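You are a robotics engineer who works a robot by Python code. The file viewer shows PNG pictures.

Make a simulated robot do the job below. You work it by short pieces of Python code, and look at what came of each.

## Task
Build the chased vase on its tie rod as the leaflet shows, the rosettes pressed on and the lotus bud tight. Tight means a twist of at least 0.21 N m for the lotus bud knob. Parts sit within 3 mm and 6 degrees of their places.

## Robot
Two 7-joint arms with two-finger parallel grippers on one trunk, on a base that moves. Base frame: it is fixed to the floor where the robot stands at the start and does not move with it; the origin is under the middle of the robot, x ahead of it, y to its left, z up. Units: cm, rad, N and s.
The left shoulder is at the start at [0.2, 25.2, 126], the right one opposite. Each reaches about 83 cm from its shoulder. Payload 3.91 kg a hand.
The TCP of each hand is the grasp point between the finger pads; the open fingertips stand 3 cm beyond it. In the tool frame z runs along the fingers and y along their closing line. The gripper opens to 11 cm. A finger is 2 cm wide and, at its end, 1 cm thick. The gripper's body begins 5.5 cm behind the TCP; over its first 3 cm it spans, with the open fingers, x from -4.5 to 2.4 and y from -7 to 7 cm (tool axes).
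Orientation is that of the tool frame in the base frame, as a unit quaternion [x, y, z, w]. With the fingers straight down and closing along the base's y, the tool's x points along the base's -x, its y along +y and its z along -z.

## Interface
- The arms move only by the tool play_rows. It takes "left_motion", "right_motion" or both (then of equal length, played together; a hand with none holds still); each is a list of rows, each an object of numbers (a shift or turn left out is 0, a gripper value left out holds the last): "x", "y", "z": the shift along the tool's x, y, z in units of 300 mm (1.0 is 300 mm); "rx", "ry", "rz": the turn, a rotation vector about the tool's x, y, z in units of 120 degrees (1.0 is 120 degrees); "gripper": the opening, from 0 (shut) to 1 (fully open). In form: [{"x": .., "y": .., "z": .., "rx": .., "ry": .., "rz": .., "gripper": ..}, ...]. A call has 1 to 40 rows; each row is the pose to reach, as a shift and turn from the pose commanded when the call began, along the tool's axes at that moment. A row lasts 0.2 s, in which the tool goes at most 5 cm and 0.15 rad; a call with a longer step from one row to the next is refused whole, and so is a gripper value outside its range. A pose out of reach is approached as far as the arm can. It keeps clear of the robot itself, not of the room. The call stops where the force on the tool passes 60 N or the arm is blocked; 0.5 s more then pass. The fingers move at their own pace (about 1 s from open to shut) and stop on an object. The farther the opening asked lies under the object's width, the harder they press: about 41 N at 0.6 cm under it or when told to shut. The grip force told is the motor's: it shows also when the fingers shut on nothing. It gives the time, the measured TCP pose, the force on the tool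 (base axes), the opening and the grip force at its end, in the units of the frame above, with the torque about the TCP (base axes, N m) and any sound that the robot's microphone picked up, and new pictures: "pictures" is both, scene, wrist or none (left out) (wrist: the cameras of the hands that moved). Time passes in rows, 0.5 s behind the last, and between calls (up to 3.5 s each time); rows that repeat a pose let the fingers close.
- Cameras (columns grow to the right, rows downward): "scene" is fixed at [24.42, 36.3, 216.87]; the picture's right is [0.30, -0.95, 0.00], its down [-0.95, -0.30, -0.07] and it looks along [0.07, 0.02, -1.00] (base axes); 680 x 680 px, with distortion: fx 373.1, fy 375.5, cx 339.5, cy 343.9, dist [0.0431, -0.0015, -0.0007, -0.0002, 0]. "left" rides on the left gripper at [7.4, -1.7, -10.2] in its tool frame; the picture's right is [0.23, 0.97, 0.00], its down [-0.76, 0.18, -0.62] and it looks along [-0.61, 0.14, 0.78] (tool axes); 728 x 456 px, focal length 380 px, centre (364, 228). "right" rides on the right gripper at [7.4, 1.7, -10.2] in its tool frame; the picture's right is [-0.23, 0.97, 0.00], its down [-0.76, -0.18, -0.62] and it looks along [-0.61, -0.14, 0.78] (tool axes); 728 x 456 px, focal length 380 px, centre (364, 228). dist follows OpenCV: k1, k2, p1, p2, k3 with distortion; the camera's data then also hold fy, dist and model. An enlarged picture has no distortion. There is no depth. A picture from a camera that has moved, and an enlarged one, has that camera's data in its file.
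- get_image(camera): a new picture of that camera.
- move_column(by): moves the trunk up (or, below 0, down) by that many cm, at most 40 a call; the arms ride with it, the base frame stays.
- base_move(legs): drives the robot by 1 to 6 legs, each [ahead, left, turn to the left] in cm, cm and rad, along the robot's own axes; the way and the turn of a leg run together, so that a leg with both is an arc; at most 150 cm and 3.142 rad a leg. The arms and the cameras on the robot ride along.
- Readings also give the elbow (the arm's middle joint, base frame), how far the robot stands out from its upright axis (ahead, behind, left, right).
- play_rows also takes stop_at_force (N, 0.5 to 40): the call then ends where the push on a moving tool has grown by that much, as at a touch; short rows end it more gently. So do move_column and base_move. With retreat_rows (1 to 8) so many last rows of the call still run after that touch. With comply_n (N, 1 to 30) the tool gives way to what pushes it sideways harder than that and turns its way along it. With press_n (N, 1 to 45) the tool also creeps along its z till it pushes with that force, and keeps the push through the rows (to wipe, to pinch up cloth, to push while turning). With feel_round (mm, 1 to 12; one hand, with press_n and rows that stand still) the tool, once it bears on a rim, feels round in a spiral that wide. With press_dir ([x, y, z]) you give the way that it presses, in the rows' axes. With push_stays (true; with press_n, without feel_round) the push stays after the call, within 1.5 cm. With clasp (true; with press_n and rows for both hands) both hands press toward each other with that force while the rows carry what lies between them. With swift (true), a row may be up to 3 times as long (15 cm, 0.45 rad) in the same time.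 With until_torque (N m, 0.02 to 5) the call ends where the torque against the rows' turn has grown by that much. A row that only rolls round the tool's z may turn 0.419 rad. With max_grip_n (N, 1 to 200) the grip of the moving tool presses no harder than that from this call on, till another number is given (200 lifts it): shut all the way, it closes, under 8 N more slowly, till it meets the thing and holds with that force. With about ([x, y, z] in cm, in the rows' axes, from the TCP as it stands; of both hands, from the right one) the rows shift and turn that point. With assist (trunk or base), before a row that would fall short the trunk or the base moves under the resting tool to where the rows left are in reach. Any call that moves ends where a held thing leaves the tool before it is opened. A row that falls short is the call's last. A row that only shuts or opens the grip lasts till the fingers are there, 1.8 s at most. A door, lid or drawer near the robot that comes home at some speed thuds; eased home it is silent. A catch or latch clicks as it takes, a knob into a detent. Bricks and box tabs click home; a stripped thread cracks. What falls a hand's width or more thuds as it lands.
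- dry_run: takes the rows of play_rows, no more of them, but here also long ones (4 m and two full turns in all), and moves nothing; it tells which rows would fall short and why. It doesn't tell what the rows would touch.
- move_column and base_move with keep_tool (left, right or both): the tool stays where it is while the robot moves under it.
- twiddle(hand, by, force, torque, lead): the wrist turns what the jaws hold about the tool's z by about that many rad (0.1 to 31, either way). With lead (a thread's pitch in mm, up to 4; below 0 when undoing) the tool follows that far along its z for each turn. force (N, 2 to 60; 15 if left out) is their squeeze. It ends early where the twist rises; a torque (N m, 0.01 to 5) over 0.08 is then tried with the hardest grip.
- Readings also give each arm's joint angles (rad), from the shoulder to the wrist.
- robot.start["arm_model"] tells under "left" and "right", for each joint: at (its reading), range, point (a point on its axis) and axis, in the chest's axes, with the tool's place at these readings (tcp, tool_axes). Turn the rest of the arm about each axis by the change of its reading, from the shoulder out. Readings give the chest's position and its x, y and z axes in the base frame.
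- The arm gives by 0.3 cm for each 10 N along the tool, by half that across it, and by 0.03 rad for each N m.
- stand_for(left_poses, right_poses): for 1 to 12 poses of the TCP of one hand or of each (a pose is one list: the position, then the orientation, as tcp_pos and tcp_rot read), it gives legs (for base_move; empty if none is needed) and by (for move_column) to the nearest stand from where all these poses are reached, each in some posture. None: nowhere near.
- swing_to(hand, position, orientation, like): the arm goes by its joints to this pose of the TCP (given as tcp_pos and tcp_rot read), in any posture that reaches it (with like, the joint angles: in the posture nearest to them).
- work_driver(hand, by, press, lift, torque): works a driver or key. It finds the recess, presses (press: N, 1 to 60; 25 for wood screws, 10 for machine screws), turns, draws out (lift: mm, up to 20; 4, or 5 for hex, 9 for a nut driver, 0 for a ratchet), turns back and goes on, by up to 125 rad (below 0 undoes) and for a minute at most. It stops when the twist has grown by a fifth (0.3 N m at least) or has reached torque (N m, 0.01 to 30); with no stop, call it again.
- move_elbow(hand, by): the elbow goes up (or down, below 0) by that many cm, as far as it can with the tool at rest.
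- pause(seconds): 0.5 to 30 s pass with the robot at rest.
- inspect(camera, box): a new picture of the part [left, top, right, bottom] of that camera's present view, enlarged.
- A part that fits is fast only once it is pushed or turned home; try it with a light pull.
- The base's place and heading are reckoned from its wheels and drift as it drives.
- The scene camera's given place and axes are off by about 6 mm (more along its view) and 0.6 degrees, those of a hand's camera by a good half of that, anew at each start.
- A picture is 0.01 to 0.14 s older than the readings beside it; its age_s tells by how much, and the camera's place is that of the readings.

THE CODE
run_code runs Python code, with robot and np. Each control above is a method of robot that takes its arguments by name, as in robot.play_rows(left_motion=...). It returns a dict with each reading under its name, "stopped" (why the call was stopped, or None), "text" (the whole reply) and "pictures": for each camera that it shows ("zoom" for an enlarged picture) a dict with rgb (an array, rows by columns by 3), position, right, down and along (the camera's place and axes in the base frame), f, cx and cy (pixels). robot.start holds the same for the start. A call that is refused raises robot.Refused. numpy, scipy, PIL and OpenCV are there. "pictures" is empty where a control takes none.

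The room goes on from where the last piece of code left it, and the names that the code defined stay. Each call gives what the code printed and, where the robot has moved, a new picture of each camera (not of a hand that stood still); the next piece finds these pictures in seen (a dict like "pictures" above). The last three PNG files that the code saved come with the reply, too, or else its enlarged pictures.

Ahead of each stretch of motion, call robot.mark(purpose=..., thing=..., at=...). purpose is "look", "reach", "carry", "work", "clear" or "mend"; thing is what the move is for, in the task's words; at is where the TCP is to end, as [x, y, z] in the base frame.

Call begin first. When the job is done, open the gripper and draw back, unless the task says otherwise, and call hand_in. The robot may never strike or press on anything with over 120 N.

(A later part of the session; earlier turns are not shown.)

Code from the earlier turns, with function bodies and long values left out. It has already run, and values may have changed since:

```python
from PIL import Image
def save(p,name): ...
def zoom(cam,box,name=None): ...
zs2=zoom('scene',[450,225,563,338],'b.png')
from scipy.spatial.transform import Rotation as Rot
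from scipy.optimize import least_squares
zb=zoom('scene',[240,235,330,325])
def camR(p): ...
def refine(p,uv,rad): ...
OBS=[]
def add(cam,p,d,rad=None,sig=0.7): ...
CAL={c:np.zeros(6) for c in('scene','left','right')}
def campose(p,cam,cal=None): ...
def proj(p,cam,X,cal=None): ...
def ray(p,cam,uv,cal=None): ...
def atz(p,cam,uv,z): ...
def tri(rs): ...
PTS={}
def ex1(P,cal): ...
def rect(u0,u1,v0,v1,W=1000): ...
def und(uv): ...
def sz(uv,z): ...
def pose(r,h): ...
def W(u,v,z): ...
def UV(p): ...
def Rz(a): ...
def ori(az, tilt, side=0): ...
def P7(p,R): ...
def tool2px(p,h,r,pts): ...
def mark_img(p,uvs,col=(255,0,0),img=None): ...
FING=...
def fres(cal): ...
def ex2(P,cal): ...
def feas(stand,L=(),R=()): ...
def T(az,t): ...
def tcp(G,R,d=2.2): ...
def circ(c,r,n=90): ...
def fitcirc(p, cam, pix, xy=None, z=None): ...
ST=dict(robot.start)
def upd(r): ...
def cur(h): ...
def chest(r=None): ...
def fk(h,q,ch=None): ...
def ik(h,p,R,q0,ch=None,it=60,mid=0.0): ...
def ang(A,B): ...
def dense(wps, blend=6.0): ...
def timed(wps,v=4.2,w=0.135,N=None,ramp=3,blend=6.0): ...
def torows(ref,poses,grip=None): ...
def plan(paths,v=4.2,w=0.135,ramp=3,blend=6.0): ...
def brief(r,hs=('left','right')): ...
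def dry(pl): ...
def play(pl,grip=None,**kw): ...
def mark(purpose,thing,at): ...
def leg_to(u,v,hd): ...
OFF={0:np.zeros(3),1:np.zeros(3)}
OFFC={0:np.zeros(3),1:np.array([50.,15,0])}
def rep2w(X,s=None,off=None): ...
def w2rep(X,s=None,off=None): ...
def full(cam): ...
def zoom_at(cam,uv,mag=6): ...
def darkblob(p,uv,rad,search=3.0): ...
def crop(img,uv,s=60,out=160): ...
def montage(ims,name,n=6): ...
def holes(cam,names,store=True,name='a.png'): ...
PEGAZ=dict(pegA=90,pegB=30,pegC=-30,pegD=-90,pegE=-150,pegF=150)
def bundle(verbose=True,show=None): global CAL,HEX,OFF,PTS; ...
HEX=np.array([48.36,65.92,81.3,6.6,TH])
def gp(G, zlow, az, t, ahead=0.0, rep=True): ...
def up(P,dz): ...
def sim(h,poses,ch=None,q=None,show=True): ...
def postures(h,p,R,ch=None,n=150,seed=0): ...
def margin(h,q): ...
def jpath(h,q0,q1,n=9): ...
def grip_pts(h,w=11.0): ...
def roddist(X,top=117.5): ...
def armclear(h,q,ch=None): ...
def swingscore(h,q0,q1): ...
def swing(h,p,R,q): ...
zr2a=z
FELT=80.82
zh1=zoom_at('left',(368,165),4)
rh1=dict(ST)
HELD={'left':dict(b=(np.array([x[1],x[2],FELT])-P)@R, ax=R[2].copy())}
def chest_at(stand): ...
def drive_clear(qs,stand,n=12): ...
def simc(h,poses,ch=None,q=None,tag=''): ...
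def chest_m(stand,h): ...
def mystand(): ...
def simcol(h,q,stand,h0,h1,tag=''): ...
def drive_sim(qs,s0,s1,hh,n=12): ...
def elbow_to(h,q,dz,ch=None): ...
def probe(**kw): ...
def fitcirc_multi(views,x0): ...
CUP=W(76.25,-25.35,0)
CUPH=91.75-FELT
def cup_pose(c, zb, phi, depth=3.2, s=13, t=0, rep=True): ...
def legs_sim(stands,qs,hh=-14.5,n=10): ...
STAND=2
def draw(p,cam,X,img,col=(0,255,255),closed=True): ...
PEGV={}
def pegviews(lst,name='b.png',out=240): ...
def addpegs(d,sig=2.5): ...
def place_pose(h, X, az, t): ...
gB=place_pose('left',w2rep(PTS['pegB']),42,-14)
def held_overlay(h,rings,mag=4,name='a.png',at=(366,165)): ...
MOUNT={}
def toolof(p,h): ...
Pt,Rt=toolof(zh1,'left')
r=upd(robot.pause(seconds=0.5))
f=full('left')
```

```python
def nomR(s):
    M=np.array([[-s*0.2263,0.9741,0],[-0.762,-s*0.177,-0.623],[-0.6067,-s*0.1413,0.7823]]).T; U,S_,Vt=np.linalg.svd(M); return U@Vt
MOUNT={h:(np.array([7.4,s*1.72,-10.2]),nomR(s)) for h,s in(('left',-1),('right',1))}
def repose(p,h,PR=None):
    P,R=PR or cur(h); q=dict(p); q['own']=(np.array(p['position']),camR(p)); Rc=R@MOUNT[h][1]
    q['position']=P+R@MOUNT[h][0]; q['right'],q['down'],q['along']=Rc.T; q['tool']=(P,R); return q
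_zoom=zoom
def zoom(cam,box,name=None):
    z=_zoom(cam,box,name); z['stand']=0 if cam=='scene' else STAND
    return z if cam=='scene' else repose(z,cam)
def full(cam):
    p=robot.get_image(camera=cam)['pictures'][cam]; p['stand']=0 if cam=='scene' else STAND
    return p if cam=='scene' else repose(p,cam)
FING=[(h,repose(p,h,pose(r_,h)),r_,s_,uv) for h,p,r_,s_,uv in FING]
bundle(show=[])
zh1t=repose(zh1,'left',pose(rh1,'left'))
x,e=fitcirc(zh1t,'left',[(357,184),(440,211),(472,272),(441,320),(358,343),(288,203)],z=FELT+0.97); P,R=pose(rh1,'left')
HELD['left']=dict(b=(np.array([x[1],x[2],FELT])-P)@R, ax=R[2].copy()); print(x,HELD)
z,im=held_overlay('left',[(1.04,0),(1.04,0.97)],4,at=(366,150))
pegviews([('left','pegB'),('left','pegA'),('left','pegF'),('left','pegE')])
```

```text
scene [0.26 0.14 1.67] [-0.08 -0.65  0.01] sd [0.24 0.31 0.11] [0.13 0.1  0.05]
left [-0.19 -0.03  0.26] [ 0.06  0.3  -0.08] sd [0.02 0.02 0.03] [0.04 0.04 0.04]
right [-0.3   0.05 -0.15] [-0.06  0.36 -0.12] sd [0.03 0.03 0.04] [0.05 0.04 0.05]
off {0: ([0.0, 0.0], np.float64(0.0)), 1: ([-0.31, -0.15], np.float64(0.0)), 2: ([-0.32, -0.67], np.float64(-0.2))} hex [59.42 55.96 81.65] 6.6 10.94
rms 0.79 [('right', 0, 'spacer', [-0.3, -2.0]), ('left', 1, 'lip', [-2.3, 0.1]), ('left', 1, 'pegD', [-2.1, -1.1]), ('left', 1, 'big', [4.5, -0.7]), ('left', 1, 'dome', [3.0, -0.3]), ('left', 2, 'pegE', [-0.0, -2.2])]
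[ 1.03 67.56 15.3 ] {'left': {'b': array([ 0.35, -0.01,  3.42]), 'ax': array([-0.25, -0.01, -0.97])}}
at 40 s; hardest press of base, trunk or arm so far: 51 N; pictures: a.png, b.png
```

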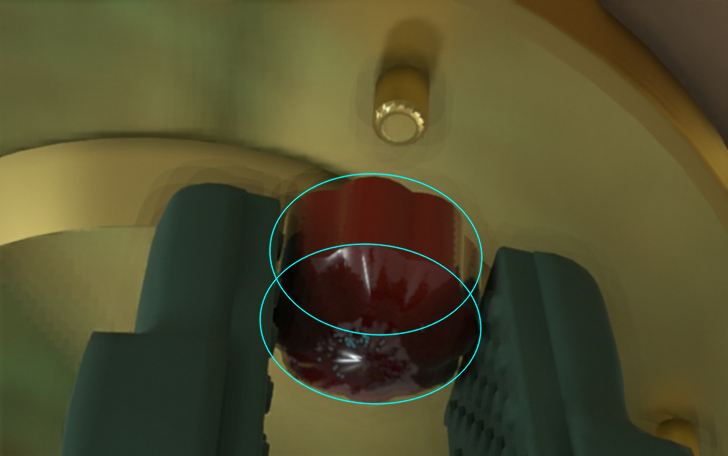

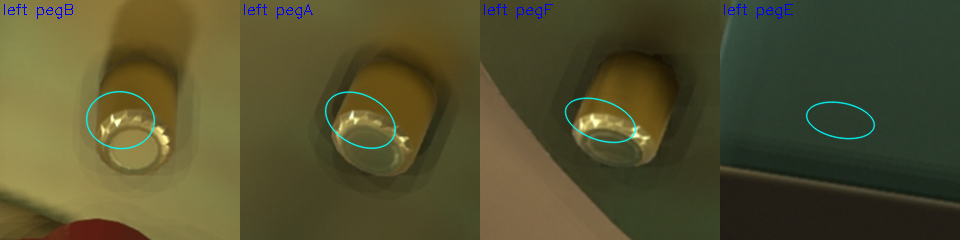

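```python
def pegfit(cam,d):
    def f(x):
        out=[]
        for k,uv in d.items():
            X=w2rep(PTS[k]); c=w2rep(HEX[:3]); X=c+Rz(x[3])@(X-c)+x[:3]
            out+=list((proj(PEGV[(cam,k)],cam,X)-uv)/2.0)
        return out+[x[3]/0.004,x[2]/0.15]
    s=least_squares(f,np.zeros(4)); print('shift',s.x[:3],np.degrees(s.x[3]).round(2),'res',s.fun.round(1),'sd',np.sqrt(np.diag(np.linalg.inv(s.jac.T@s.jac)))[:3])
    c=w2rep(HEX[:3]); return {k:c+Rz(s.x[3])@(w2rep(PTS[k])-c)+s.x[:3] for k in PEGAZ}
d={'pegB':(134,149),'pegA':(131,152),'pegF':(131,148)}
pg=pegfit('left',d); addpegs({('left',k):v for k,v in d.items()})
P,R=cur('left'); b=P+R@HELD['left']['b']; print('peg - rosette',pg['pegB']-b,'axis',R@HELD['left']['ax'])
pz=PEGV[('left','pegB')]; C,dv=ray(pz,'left',(142,62)); 
for hh in(.5,.6,.7): print(hh,proj(pz,'left',pg['pegB']-[0,0,hh]+0.3*np.r_[(C-pg['pegB'])[:2]/np.linalg.norm((C-pg['pegB'])[:2]),0]))
```

```text
shift [ 0.04 -0.16  0.18] -0.04 res [-0.6  0.4  0.5 -1.3  0.1  0.8 -0.2  1.2] sd [0.02 0.02 0.03]
peg - rosette [ 0.12 -0.06 -2.07] axis [ 0.   -0.01  1.  ]
0.5 [138.56  74.54]
0.6 [139.18  66.48]
0.7 [139.8   58.48]
at 40 s; hardest press of base, trunk or arm so far: 51 N; pictures: none, as the robot has not moved
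```

```python
def rel(h,ds,grip=None,**kw):
    # rows as base-frame shifts from the commanded pose, orientation kept
    P,R=cur(h); rows=torows((P,R),[(P+np.array(d,float),R) for d in ds],grip)
    r=upd(robot.play_rows(**{h+'_motion':rows},**kw)); brief(r,(h,)); return r
def heldb(h): P,R=cur(h); return P+R@HELD[h]['b']
e=pg['pegB']-heldb('left'); tgt=pg['pegB'].copy()
ds=[e*[.6,.6,.25],e*[1,1,.5],e*[1,1,.75]]+[e+[0,0,z] for z in(0.2,0,-.2,-.4,-.6,-.75)]
mark('work','press the red rosette on its peg',cur('left')[0]+e-[0,0,.65])
r=rel('left',ds,stop_at_force=8); print('rosette - peg top',heldb('left')-tgt)
z,im=held_overlay('left',[(1.04,0),(1.04,0.97)],4,at=(366,150))
```

```text
t 41.9 stopped: None
  left uvz [65.89 60.15 84.66] F [-1.7, 0.8, 6.1] M [0.01, 0.09, -0.01] w 1.95 g 40.3 elbow [ 44.32  80.15 109.15] q [2.065, 0.471, -1.756, 1.419, 1.827, -1.426, -1.752]
  > left joints allow a turn about the tool's z of: [1.222, -5.061]
  > heard: snap
  > hardest press of base, trunk or arm so far: 51 N
  > stops so far: 1
rosette - peg top [ 0.02  0.09 -0.56]
at 42 s; hardest press of base, trunk or arm so far: 51 N; pictures: scene, left, a.png
```

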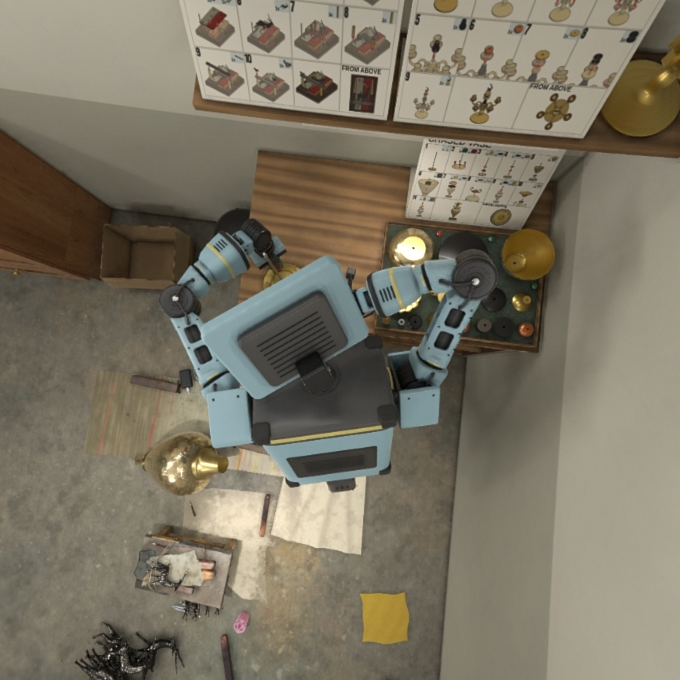

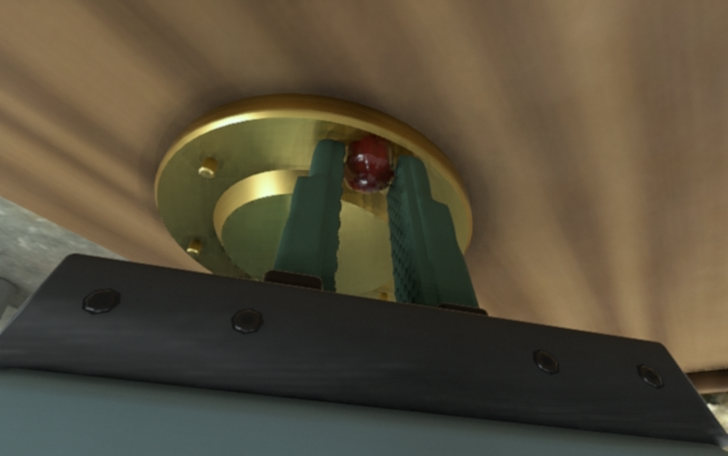

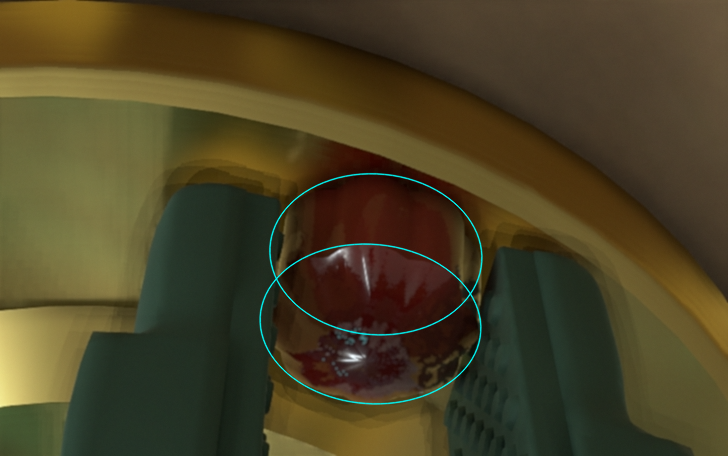

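```python
mark('work','press the red rosette home and try it',cur('left')[0])
r=rel('left',[[0,0,z] for z in(-.2,-.35,-.15,.12,.32,.32,.32)]); print(r.get('left_mean force'),'rosette - peg top',heldb('left')-tgt)
```

```text
t 43.4 stopped: None
  left uvz [65.89 60.15 84.66] F [-1.2, 2.7, 0.7] M [0.04, 0.01, -0.03] w 1.94 g 41.1 elbow [ 44.32  79.95 108.86] q [2.063, 0.471, -1.754, 1.422, 1.826, -1.428, -1.751]
  > left joints allow a turn about the tool's z of: [1.222, -5.061]
  > hardest press of base, trunk or arm so far: 51 N
  > stops so far: 1
[-1.03, 2.16, 0.38] rosette - peg top [ 0.02  0.09 -0.56]
at 43 s; hardest press of base, trunk or arm so far: 51 N; pictures: scene
```

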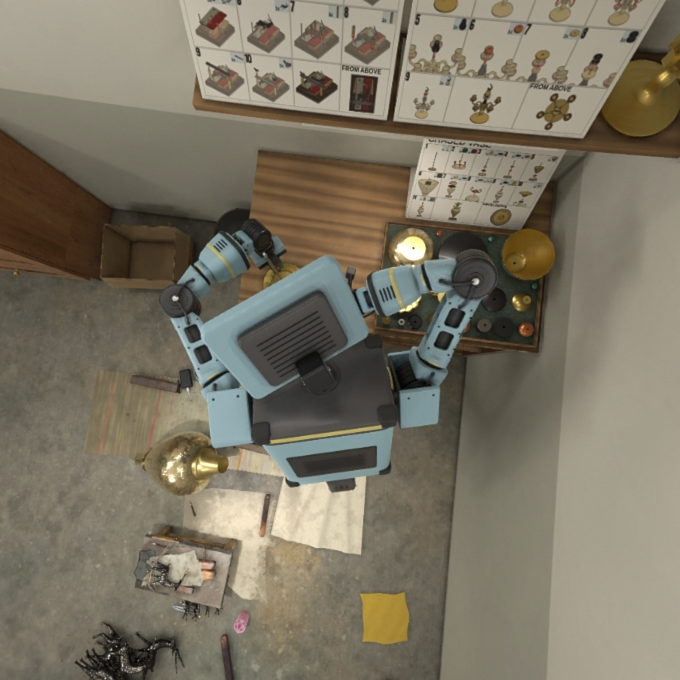

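```python
r=rel('left',[[0,0,z] for z in(.15,.3,.3,.3)]); print(r.get('left_mean force'),'rosette - peg top',heldb('left')-tgt)
```

```text
t 45.2 stopped: None
  left uvz [65.83 60.18 84.92] F [0.4, 0.2, 0.2] M [0.01, -0.03, -0.01] w 1.94 g 40.7 elbow [ 44.13  80.26 108.8 ] q [2.066, 0.476, -1.751, 1.429, 1.826, -1.431, -1.747]
  > left joints allow a turn about the tool's z of: [1.222, -5.061]
  > heard: pop
  > hardest press of base, trunk or arm so far: 51 N
  > stops so far: 1
[0.29, 0.06, -2.18] rosette - peg top [-0.04  0.11 -0.3 ]
at 45 s; hardest press of base, trunk or arm so far: 51 N; pictures: scene
```

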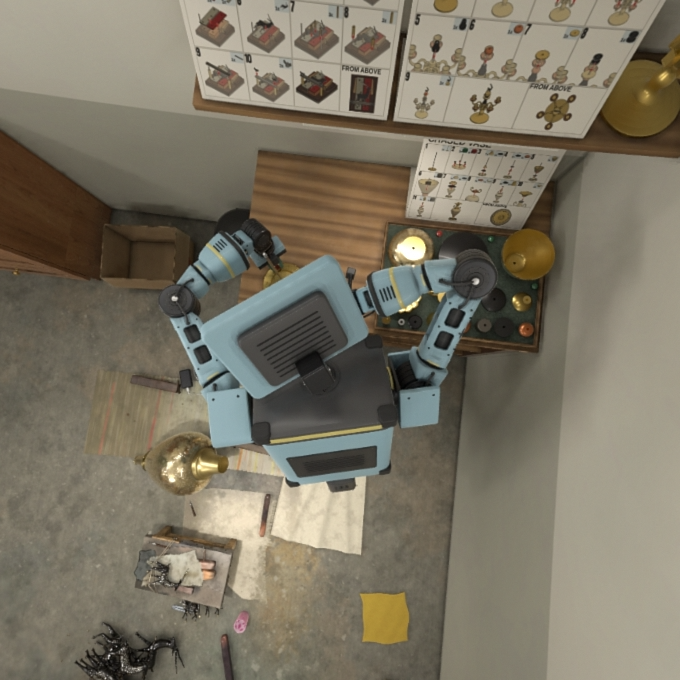

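```python
e=(tgt-heldb('left'))*[1,.5,0]
mark('mend','press the red rosette home again',cur('left')[0]-[0,0,.26])
r=rel('left',[e+[0,0,z] for z in(.35,.65,.4,.1,-.2,-.5,-.8,-1.1,-1.1,-.7,-.35,-.17,-.17,-.17,-.17)]); print(r.get('left_mean force'),'rosette - peg top',heldb('left')-tgt)
```

```text
t 48.3 stopped: None
  left uvz [65.83 60.3  84.56] F [-1.6, 4.4, -3.8] M [0.03, -0.06, -0.02] w 1.94 g 41.1 elbow [ 44.25  80.25 108.64] q [2.054, 0.475, -1.74, 1.424, 1.813, -1.433, -1.747]
  > left joints allow a turn about the tool's z of: [1.222, -5.061]
  > heard: snap
  > hardest press of base, trunk or arm so far: 51 N
  > stops so far: 1
[-0.95, 3.38, -4.02] rosette - peg top [-0.06  0.22 -0.66]
at 48 s; hardest press of base, trunk or arm so far: 51 N; pictures: scene, left
```

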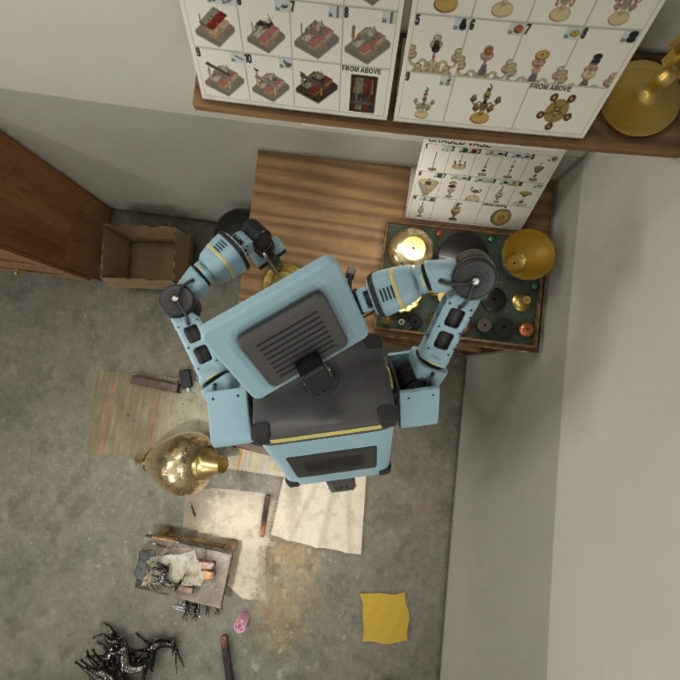

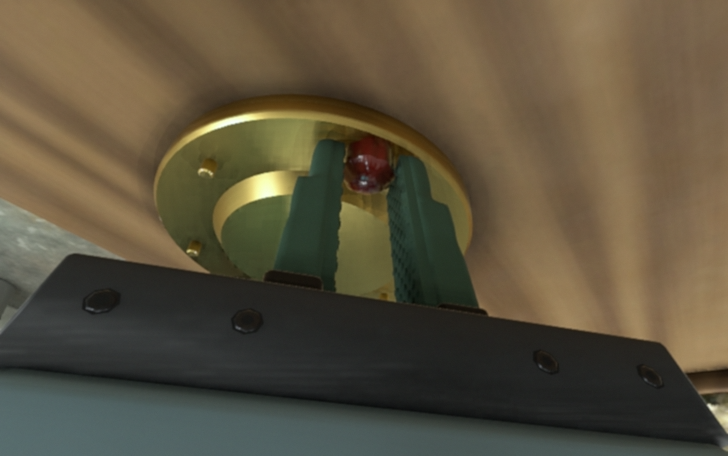

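```python
bundle(show=[])
C1=cup_pose(CUP,FELT,140); L0=cur('left')
Lw=(L0[0]+W(-4,14,11),T(85,-14))
plL=[up(L0,4.5),Lw]
plR=[(W(62,5,104),T(30,8)),up(C1,6)]
pl=plan({'left':plL,'right':plR}); print(len(pl['left'])); simc('left',pl['left']); simc('right',pl['right']); d=dry(pl)
C2=cup_pose(W(77,33,0),80,215)
full_=timed([cur('right')]+plR+[(C1[0],C1[1],0),(up(C1,9)[0],C1[1]),up(C2,9),C2]); simc('right',full_); d=dry({'right':full_})
```

```text
scene [0.12 0.19 1.83] [-0.04 -0.57  0.05] sd [0.23 0.31 0.1 ] [0.13 0.1  0.05]
left [-0.22 -0.05  0.25] [-0.03  0.26 -0.01] sd [0.02 0.02 0.04] [0.04 0.04 0.04]
right [-0.3   0.06 -0.18] [-0.07  0.35 -0.11] sd [0.03 0.02 0.04] [0.05 0.04 0.04]
off {0: ([0.0, 0.0], np.float64(0.0)), 1: ([-0.32, -0.16], np.float64(0.01)), 2: ([-0.3, -0.7], np.float64(-0.25))} hex [59.43 55.84 81.81] 6.575 10.9
rms 0.86 [('left', 1, 'lip', [-2.7, 0.2]), ('left', 1, 'pegD', [-2.6, -1.1]), ('left', 1, 'big', [4.2, -1.6]), ('left', 1, 'dome', [2.7, -0.8]), ('left', 1, 'spacer', [2.3, -0.2]), ('left', 1, 'small', [2.2, -0.0]), ('left', 1, 'lip', [2.3, 0.3]), ('left', 2, 'pegF', [-3.0, -0.5]), ('left', 2, 'pegA', [-2.6, -0.1]), ('left', 2, 'pegB', [-2.4, 0.3]), ('left', 2, 'pegB', [-2.2, -0.7])]
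17
 left err 0.01 clear 3.1 end 14.1 margin 0.5 q [ 2.26  0.91 -1.7   1.62  1.9  -1.48 -1.22] elbow [ 33.31  89.64 113.71] min v 80.4
 right err 0.01 clear 18.4 end 45.7 margin 0.03 q [ 2.84  1.73 -2.04  1.7  -1.83  1.72 -0.67] elbow [ 37.83 -20.9  107.57] min v -20.9
every row is in reach
 right err 0.01 clear 18.4 end 20.5 margin 0.03 q [ 2.46  0.74 -2.07  2.   -1.59  1.09 -0.7 ] elbow [ 59.7   -2.05 118.57] min v -21.0
every row is in reach
at 48 s; hardest press of base, trunk or arm so far: 51 N; pictures: scene
```

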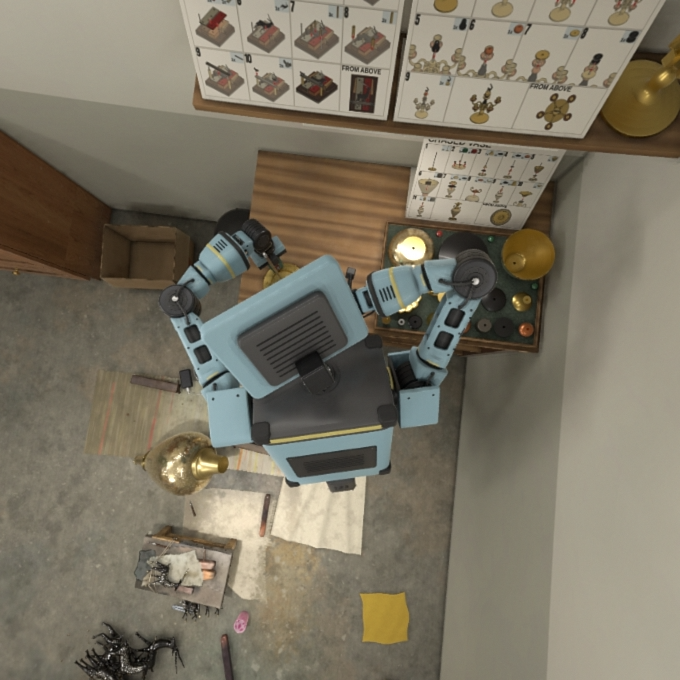

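```python
def release(h,path,w,n=2,first=None,**kw):
    P=cur(h); P0=(P[0]+(first if first is not None else 0),P[1])
    ps=[P0]*n+timed([P0]+path,**kw); return play({h:ps},{h:w})
mark('clear','red rosette',Lw[0]); r=release('left',plL,3.4,first=np.array([0,0,-0.15]))
pl=plan({'right':plR}); mark('reach','cup (lower body), which blocks two green rosettes',C1[0]); r=play(pl,{'right':3.6})
z=zoom('right',[0,0,728,456]); im=z['rgb'].copy()
c=w2rep(CUP); draw(z,'right',circ([c[0],c[1],FELT+CUPH],8.45),im); im=mark_img(z,proj(z,'right',[c[0],c[1],81.5]),img=im); Image.fromarray(im).save('a.png'); zc1=z
```

```text
t 51.2 stopped: None
  left uvz [61.72 74.13 95.67] F [0.2, 0.9, 0.3] M [0.0, 0.01, 0.01] w 3.44 g 0.1 elbow [ 33.16  89.71 113.83] q [2.267, 0.911, -1.707, 1.628, 1.909, -1.478, -1.211]
  > left joints allow a turn about the tool's z of: [1.745, -4.363]
  > hardest press of base, trunk or arm so far: 51 N
  > stops so far: 1
t 54.9 stopped: None
  right uvz [ 70.38 -19.36  97.66] F [-0.5, -0.5, 0.0] M [0.02, 0.01, -0.02] w 3.64 g 0.1 elbow [ 37.21 -21.24 109.46] q [2.4, 1.707, -1.653, 1.705, -1.768, 1.663, -0.654]
  > right joints allow a turn about the tool's z of: [3.665, -2.269]
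  > hardest press of base, trunk or arm so far: 51 N
  > stops so far: 1
at 55 s; hardest press of base, trunk or arm so far: 51 N; pictures: scene, right, left, a.png
```

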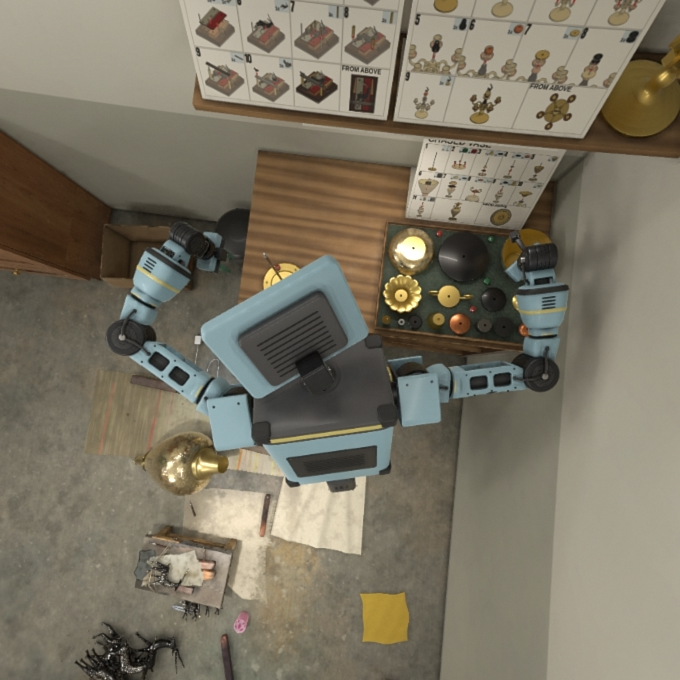

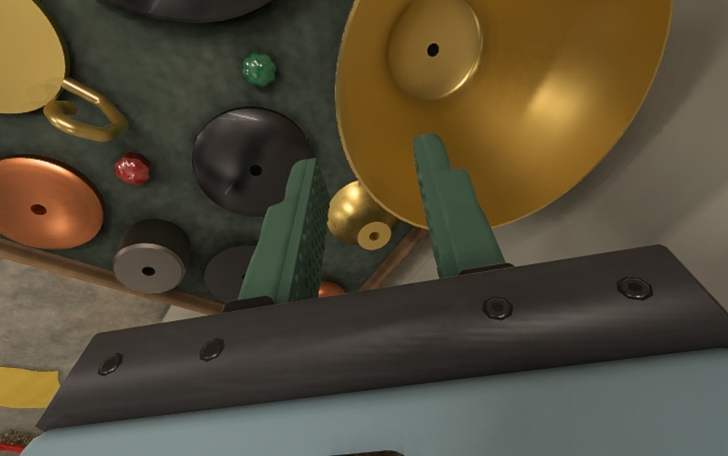

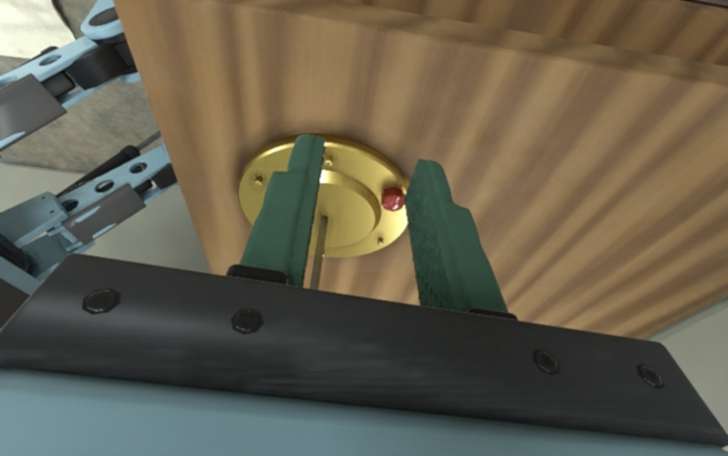

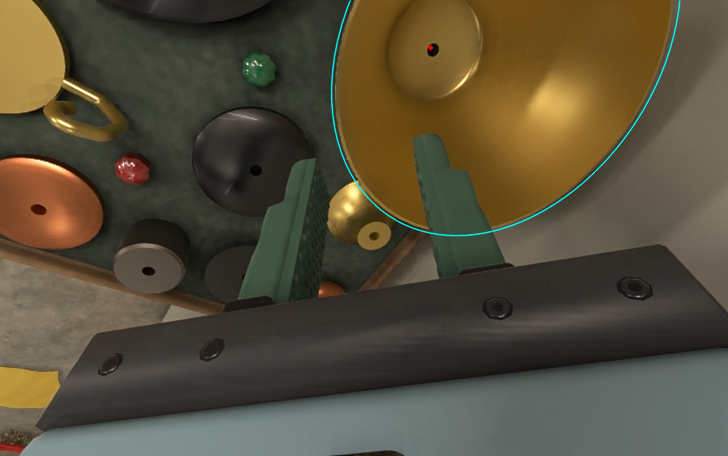

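```python
def bundle(verbose=True,show=None):
    global CAL,PTS,OFF,HEX
    gkey=lambda o:(o[0],tuple(np.round(o[1]['position'],1)))
    names=sorted({o[2] for o in OBS}); names=[n for n in names if len({gkey(o) for o in OBS if o[2]==n})>1 and not n.startswith(('red','green'))]
    obs=[o for o in OBS if o[2] in names]; groups=sorted({gkey(o) for o in obs if o[0]!='scene'})
    def wray(o):
        C,d=ray(o[1],o[0],o[3]); s=o[1].get('stand',0); return rep2w(C,s),Rz(OFF[s][2])@d
    X0=[PTS[n] if n in PTS else tri([wray(o) for o in obs if o[2]==n]) for n in names]
    cams=['scene','left','right']; sts=sorted(s for s in OFF if s>0); n0=18+3*len(sts); n1=n0+3*len(names)
    Rs=np.array([camR(o[1]) for o in obs]); Cs=np.array([o[1]['position'] for o in obs]); ci=np.array([cams.index(o[0]) for o in obs])
    gi=np.array([groups.index(gkey(o)) if o[0]!='scene' else len(groups) for o in obs])
    gs=np.array([[0.07 if any('tool' in o[1] for o in obs if gkey(o)==g) else 0.11]*3+[0.002]*3 for g in groups])
    si=np.array([o[1].get('stand',0) for o in obs]); pi=np.array([names.index(o[2]) for o in obs]); uv=np.array([o[3] for o in obs]); sg=np.array([o[4] for o in obs])
    ff=np.array([o[1]['f'] for o in obs]); cc=np.array([[o[1]['cx'],o[1]['cy']] for o in obs]); oc=np.array([OFFC[s] for s in si])
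    def unpack(x):
        off={0:np.zeros(3)}; off.update({s:x[18+3*i:21+3*i] for i,s in enumerate(sts)})
        return {c:x[6*i:6*i+6] for i,c in enumerate(cams)},off,{n:x[n0+3*i:n0+3+3*i] for i,n in enumerate(names)},x[n1:n1+5]
    FR=[(h,np.array(p['position']),camR(p),p['f'],np.array([p['cx'],p['cy']]),pose(r_,h)[0]+pose(r_,h)[1]@np.array([sx*0.98,sy*r_[h+'_gripper_width']/2,2.98]),np.array(u_)) for h,p,r_,(sx,sy),u_ in FING]
    FQ=np.array([(X-C)@R for h,C,R,f,c,X,u_ in FR]); Fi=np.array([cams.index(a[0]) for a in FR]); Ff=np.array([a[3] for a in FR]); Fc=np.array([a[4]-a[6] for a in FR])
    def res(x):
        cal,off,P,hx=unpack(x); c6=x[:18].reshape(3,6); dR=Rot.from_rotvec(c6[:,3:]).as_matrix(); G=np.vstack([x[n1+5:].reshape(-1,6),np.zeros(6)])
        o=np.array([off[s] for s in si]); X=x[n0:n1].reshape(-1,3)[pi]-oc; X[:,:2]-=o[:,:2]
        c,s=np.cos(o[:,2]),np.sin(o[:,2]); X=np.stack([c*X[:,0]+s*X[:,1],-s*X[:,0]+c*X[:,1],X[:,2]],1)+oc
        q=np.einsum('ni,nij->nj',np.einsum('ni,nij->nj',X-Cs,Rs)-c6[ci,:3]-G[gi,:3],dR[ci]); q=q-np.cross(G[gi,3:],q)
        out=[((cc+ff[:,None]*q[:,:2]/q[:,2:]-uv)/sg[:,None]).ravel(),cal['scene']/np.array([.4,.4,.8,.007,.007,.007])]
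        for c in('left','right'): out.append(cal[c]/np.array([.22,.22,.3,.004,.004,.004]))
        for s in sts: out.append(off[s]/[1,1,0.02])
        for k,a in PEGAZ.items():
            if k in P: a=np.radians(a)+hx[4]; out.append((P[k]-[hx[0]+hx[3]*np.cos(a),hx[1]+hx[3]*np.sin(a),hx[2]])/0.01)
        if 'rodtop' in P: out.append((P['rodtop'][:2]-hx[:2])/0.1)
        out.append((P['rodbase'][:2]-hx[:2])/0.3); out.append((G[:-1]/gs).ravel())
        q=np.einsum('ni,nij->nj',FQ-c6[Fi,:3],dR[Fi]); out.append(((Fc+Ff[:,None]*q[:,:2]/q[:,2:])/4).ravel())
        return np.concatenate(out)
    s=least_squares(res,np.concatenate([CAL[c] for c in cams]+[OFF[s] for s in sts]+X0+[HEX,np.zeros(6*len(groups))]),loss='soft_l1',f_scale=2,x_scale='jac')
    CAL,OFF,P,HEX=unpack(s.x); PTS.update(P)
    sd=np.sqrt(np.diag(np.linalg.inv(s.jac.T@s.jac)))
    if verbose:
        for i,c in enumerate(cams): print(c,CAL[c][:3],np.degrees(CAL[c][3:]),'sd',sd[6*i:6*i+3],np.degrees(sd[6*i+3:6*i+6]))
        print('off',{k:(v[:2].round(2).tolist(),round(float(np.degrees(v[2])),2)) for k,v in OFF.items()},'hex',UV(HEX[:3]),HEX[3].round(3),np.degrees(HEX[4]).round(2))
        for i,n in enumerate(names):
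            if show is None or n in show: print(n,UV(PTS[n]),sd[n0+3*i:n0+3+3*i])
        rr=s.fun[:2*len(obs)].reshape(-1,2); G=s.x[n1+5:].reshape(-1,6)
        print('rms',np.sqrt((rr**2).mean()).round(2),'pose rms',G[:,:3].std().round(3),[(o[0],o[1].get('stand',0),o[2],np.round(r,1).tolist()) for o,r in zip(obs,rr) if np.abs(r).max()>2.5])
OBS[:]=[(o[0],o[1],o[2],o[3],o[4]*4) if o[2]=='rodbase' and o[4]<3 else o for o in OBS]
holes('right',['cup','bdome','foot','weight','copper'],name='a.png')
bundle()
print(fitcirc_multi([(zs2,'scene',[(315,180),(470,27),(627,180),(470,332),(580,287),(362,72)]),(zc1,'right',[(353,0),(335,90),(350,165),(400,220),(520,218),(600,160),(650,85),(672,0)])],[80,-11,8.5,91]))
```

```text
scene [-0.07 -0.09  1.65] [-0.07 -0.54  0.25] sd [0.27 0.31 0.16] [0.13 0.11 0.11]
left [-0.17 -0.08  0.3 ] [-0.13  0.2   0.18] sd [0.03 0.03 0.04] [0.11 0.09 0.08]
right [-0.25  0.03 -0.1 ] [-0.1   0.15  0.06] sd [0.03 0.04 0.04] [0.11 0.09 0.07]
off {0: ([0.0, 0.0], 0.0), 1: ([-0.21, -0.15], 0.01), 2: ([-0.02, -0.49], -0.23)} hex [59.77 55.95 81.76] 6.579 10.68
ball [ 53.04 -31.46  82.79] [0.14 0.14 0.15]
bdome [ 62.63 -19.52  81.66] [0.13 0.11 0.1 ]
big [76.71 -7.09 82.39] [0.13 0.12 0.12]
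bud [50.79 18.12 86.33] [0.13 0.1  0.2 ]
copper [52.69 -8.45 81.55] [0.11 0.1  0.09]
cup [ 76.61 -25.72  80.94] [0.16 0.16 0.25]
dish [ 53.09 -23.65  81.79] [0.13 0.12 0.15]
dome [76.8  11.52 85.26] [0.13 0.12 0.11]
foot [ 63.07 -29.83  83.95] [0.14 0.13 0.11]
handles [62.03 -3.49 81.37] [0.12 0.11 0.13]
lip [60.52 13.52 81.04] [0.11 0.11 0.09]
neck [52.74  0.28 85.43] [0.11 0.1  0.08]
pegA [59.76 62.53 81.76] [0.15 0.13 0.08]
pegB [65.47 59.25 81.75] [0.15 0.13 0.08]
pegC [65.48 52.67 81.76] [0.14 0.12 0.08]
pegD [59.78 49.37 81.76] [0.14 0.12 0.08]
pegE [54.08 52.64 81.76] [0.14 0.12 0.08]
pegF [54.07 59.23 81.76] [0.15 0.12 0.08]
rodbase [59.7  55.9  82.19] [0.2  0.23 0.53]
small [51.49  7.57 81.62] [0.11 0.1  0.09]
spacer [50.82 12.57 82.22] [0.11 0.1  0.09]
weight [ 52.65 -16.15  84.16] [0.11 0.11 0.09]
rms 0.26 pose rms 0.047 []
(array([ 76.54, -25.72,  90.92]), np.float64(8.557), array([-0.  ,  0.09,  0.1 ,  0.05, -0.13, -0.17,  0.08, -0.01, -0.02,  0.06, -0.04, -0.04,  0.  ,  0.01]))
at 55 s; hardest press of base, trunk or arm so far: 51 N; pictures: a.png
```

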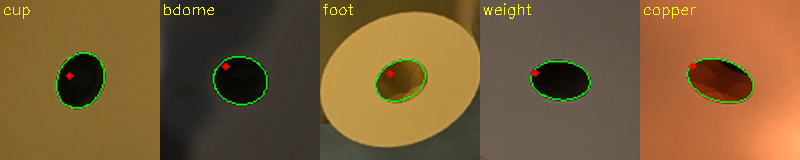

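```python
FELT=80.72; CUP=W(76.58,-25.72,0); CUPR=8.5; CUPH=10.2
C1=cup_pose(CUP,FELT,140,depth=3.4)
pl=plan({'right':[(C1[0]-C1[1][:,2]*3.5,C1[1]),C1]},v=2,ramp=2); N=len(pl['right']); pl['right']+=[C1,C1]
mark('reach','cup (lower body)',C1[0]); r=play(pl,{'right':[3.6]*(N+1)+[0]},max_grip_n=200)
print(cur('right')[0]-C1[0],np.degrees(ang(cur('right')[1],C1[1])))
z=zoom('right',[0,0,728,456]); im=z['rgb'].copy(); c=w2rep(CUP); draw(z,'right',circ([c[0],c[1],FELT+CUPH],8.55),im); im=mark_img(z,proj(z,'right',[c[0],c[1],81.0]),img=im); Image.fromarray(im).save('a.png'); zc2=z
```

```text
t 57.3 stopped: None
  right uvz [ 70.43 -19.83  90.81] F [2.2, -0.6, 2.3] M [-0.36, -0.59, 0.08] w 0.53 g 41.3 elbow [ 36.53 -21.4  109.2 ] q [2.274, 1.737, -1.751, 1.723, -1.803, 1.426, -0.62]
  > right joints allow a turn about the tool's z of: [3.665, -2.269]
  > hardest press of base, trunk or arm so far: 51 N
  > stops so far: 1
[ 0.01 -0.04  0.28] 1.4051872345034344
at 57 s; hardest press of base, trunk or arm so far: 51 N; pictures: scene, right, a.png
```

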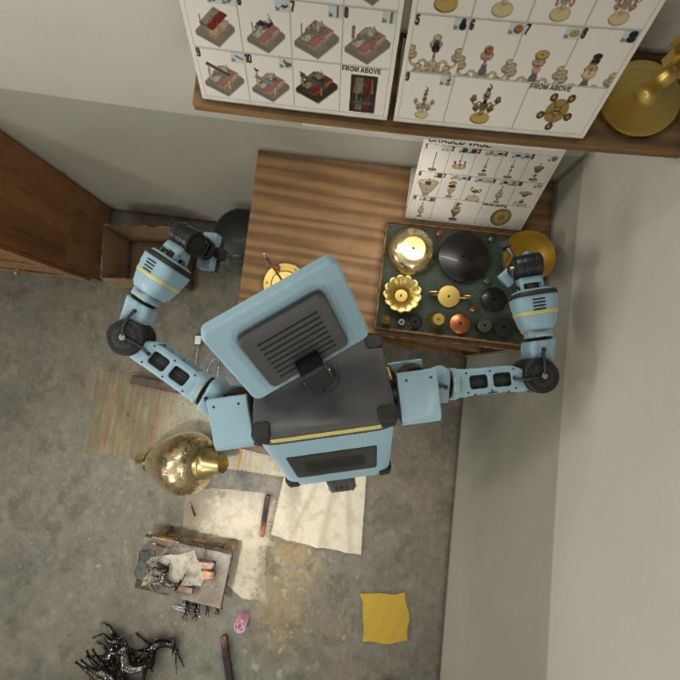

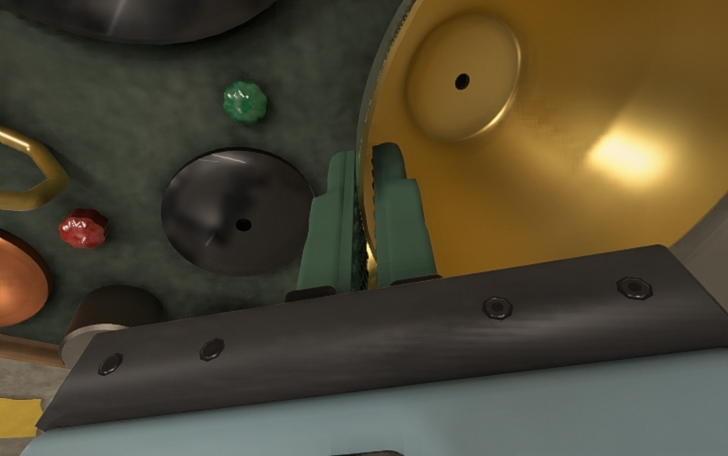

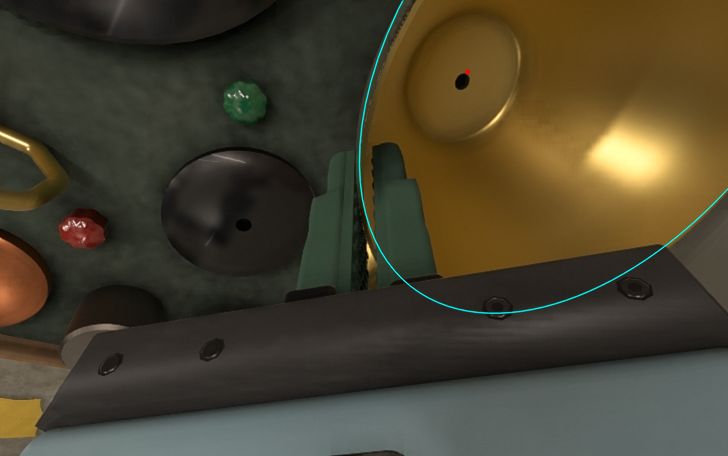

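```python
P,R=cur('right'); C1b=cup_pose(CUP,FELT,140,depth=3.4,s=16.5)
tgtp=(P+W(-1,1.5,8),C1b[1])
pl=plan({'right':[((P+[0,0,3]),C1b[1]),tgtp]},v=2.5); pl['right']+=[tgtp]*2
mark('carry','cup (lower body), set aside to free the green rosettes',tgtp[0]); r=play(pl); print(r.get('right_mean force'))
zc3=zoom('right',[0,0,728,456]); zc3z=zoom('right',[340,0,728,243],'a.png')
```

```text
t 59.5 stopped: None
  right uvz [ 69.5 -18.3  98.7] F [0.3, -0.6, -3.9] M [0.16, 0.3, 0.01] w 0.46 g 40.8 elbow [ 36.48 -21.29 109.77] q [2.316, 1.731, -1.553, 1.785, -1.777, 1.674, -0.599]
  > right joints allow a turn about the tool's z of: [3.491, -2.269]
  > hardest press of base, trunk or arm so far: 51 N
  > stops so far: 1
[-0.25, 0.15, -4.37]
at 59 s; hardest press of base, trunk or arm so far: 51 N; pictures: scene, right, a.png
```

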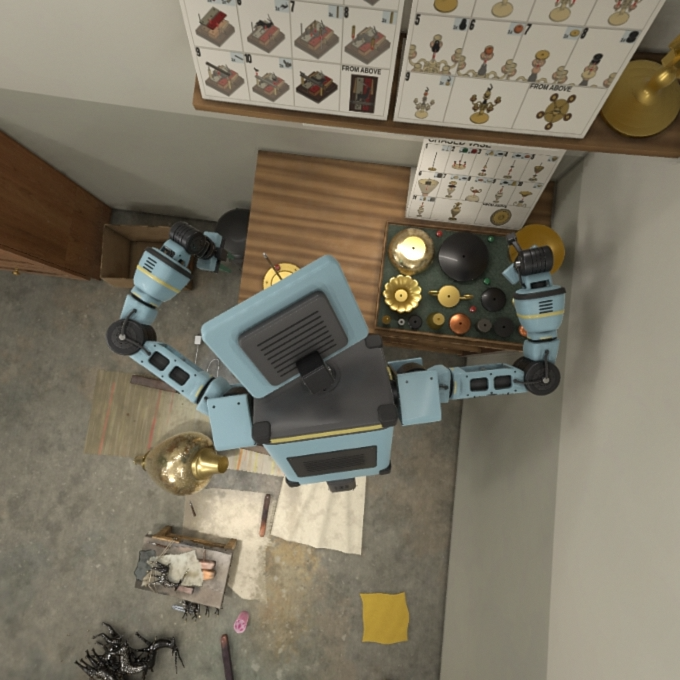

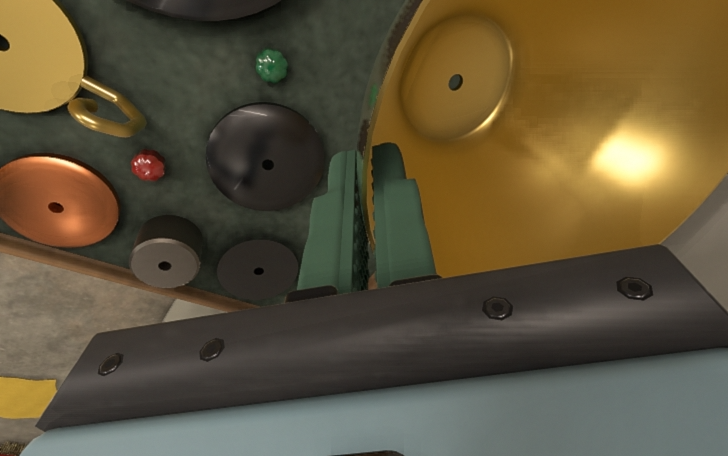

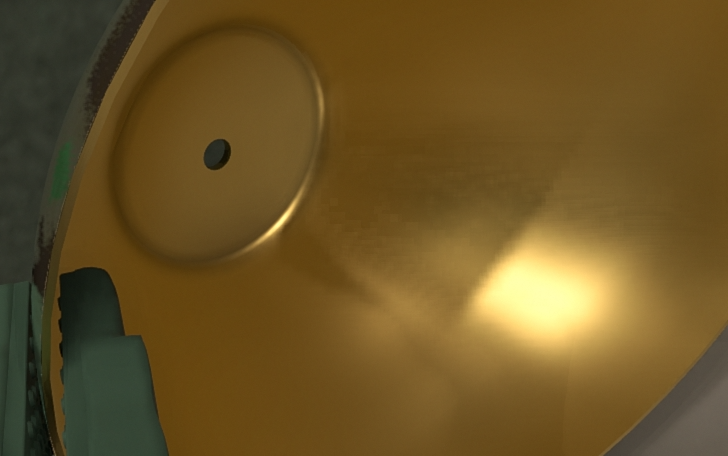

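```python
def fitcup(p,rim,hole,x0,Rr=8.6,Hh=9.92):
    def un(x): return x[:3],np.array([x[3],x[4],np.sqrt(1-x[3]**2-x[4]**2)])
    def f(x):
        c,a=un(x); rc=c+a*Hh; out=[]
        for q in rim:
            C,d=ray(p,'right',q); X=C+d*((rc-C)@a)/(d@a); out.append((np.linalg.norm(X-rc)-Rr)/0.04)
        return out+list((proj(p,'right',c)-hole)/1.0)
    s=least_squares(f,np.r_[x0,0,0]); c,a=un(s.x); print('hole',UV(c),'axis(uv)',np.degrees(UV(a)[:2]),'res',s.fun.round(1),'sd',np.sqrt(np.diag(np.linalg.inv(s.jac.T@s.jac))).round(3)); return c,a
def ringpts(c,a,r,n=120):
    e1=np.cross(a,[1,0,0]); e1/=np.linalg.norm(e1); e2=np.cross(a,e1); t=np.linspace(0,2*np.pi,n)[:,None]; return c+r*(np.cos(t)*e1+np.sin(t)*e2)
c,a=fitcup(zc3z,[(155,0),(112,70),(85,135),(60,210),(45,300),(42,380),(52,450),(728,328),(670,395),(603,455)],(217,154),w2rep(W(75.6,-24,89)))
P,R=cur('right'); HELD['right']=dict(b=(c-a*0.28-P)@R,ax=a@R); print(HELD['right'],'slope',np.degrees(np.arctan2(HELD['right']['ax'][1],-HELD['right']['ax'][2])))
im=np.clip(zc3z['rgb']*1.4,0,255).astype(np.uint8); draw(zc3z,'right',ringpts(c+a*9.92,a,8.6),im); draw(zc3z,'right',ringpts(c,a,3.5),im); draw(zc3z,'right',ringpts(c,a,0.44),im); Image.fromarray(im).save('a.png')
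print('table z',[tri([ray(PEGV[('left','pegB')],'left',(134,149))]*1+[ray(zb,'scene',(282.5,245.5))])])
```

```text
hole [ 75.16 -23.59  89.05] axis(uv) [ 1.48 -2.41] res [-0.5  0.9  0.3  0.3 -0.8 -0.6 -0.   0.8  1.4 -2.1  0.7 -0.5] sd [0.03 0.06 0.05 0.01 0.  ]
{'b': array([-0.35,  4.91, 11.59]), 'ax': array([-0.02,  0.3 , -0.95])} slope 17.607041644065173
table z [array([53.37, 70.44, 81.49])]
at 59 s; hardest press of base, trunk or arm so far: 51 N; pictures: a.png
```

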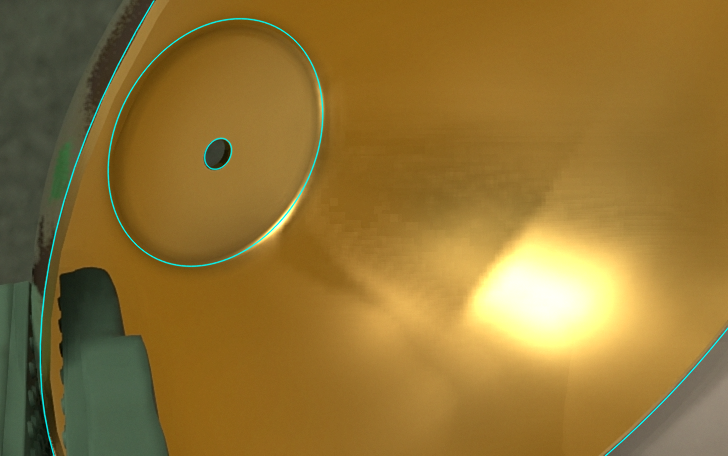

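```python
def upright(h,X,R):
    a=R@HELD[h]['ax']; k=np.cross(a,[0,0,1.]); R=Rot.from_rotvec(k/max(np.linalg.norm(k),1e-9)*np.arcsin(min(1,np.linalg.norm(k)))).as_matrix()@R
    return np.array(X,float)-R@HELD[h]['b'],R
def cupR(phi): return cup_pose(CUP,FELT,phi,s=17.5)[1]
CUP2=W(77,33,80.0)
A=upright('right',w2rep(W(74,-12,90.5)),cupR(155)); B=upright('right',w2rep(CUP2+[0,0,10]),cupR(212)); Cc=upright('right',w2rep(CUP2+[0,0,1.5]),cupR(212))
pl=plan({'right':[A,B,Cc]},v=3.5,w=0.11); simc('right',pl['right']); d=dry(pl)
if 'every row' in d['text']:
    mark('carry','cup (lower body), set aside to free the green rosettes',Cc[0]-[0,0,1.5]); r=play(pl)
    print('bottom',UV(rep2w(heldb('right'))),'axis',np.degrees(cur('right')[1]@HELD['right']['ax'])[:2])
    if not r['stopped']:
        r=rel('right',[[0,0,-z] for z in np.arange(0.3,2.5,0.3)],stop_at_force=3); print('bottom',UV(rep2w(heldb('right'))))
```

```text
right err 0.01 clear 19.5 end 19.5 margin 0.27 q [ 2.13  0.81 -1.65  2.07 -1.84  1.36 -0.58] elbow [ 60.17  -3.6  110.78] min v -21.4
every row is in reach
t 64.6 stopped: None
  right uvz [69.75 29.62 91.04] F [0.3, 0.7, -3.8] M [-0.18, 0.24, -0.04] w 0.47 g 41.4 elbow [ 60.23  -3.66 111.27] q [2.152, 0.813, -1.677, 2.082, -1.836, 1.337, -0.576]
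  > right joints allow a turn about the tool's z of: [3.665, -2.443]
  > hardest press of base, trunk or arm so far: 51 N
  > stops so far: 1
bottom [76.92 33.04 81.54] axis [-0.39 -0.11]
t 66.4 stopped: stopped in row 6 (right hand): the force on the tool changed by as much as was asked; the commanded pose now lies on the row's line, as far along as the tool got
  right uvz [69.74 29.6  89.62] F [0.3, -0.6, -2.6] M [-0.19, 0.26, 0.0] w 0.46 g 41.4 elbow [ 59.83  -3.38 110.35] q [2.126, 0.815, -1.688, 2.08, -1.869, 1.319, -0.571]
  > right joints allow a turn about the tool's z of: [3.665, -2.443]
  > hardest press of base, trunk or arm so far: 51 N
  > stops so far: 1
  > stopped in row 6 (right hand): the force on the tool changed by as much as was asked; the commanded pose now lies on the row's line, as far along as the tool got
bottom [76.94 33.   80.14]
at 66 s; hardest press of base, trunk or arm so far: 51 N; pictures: scene, right
```

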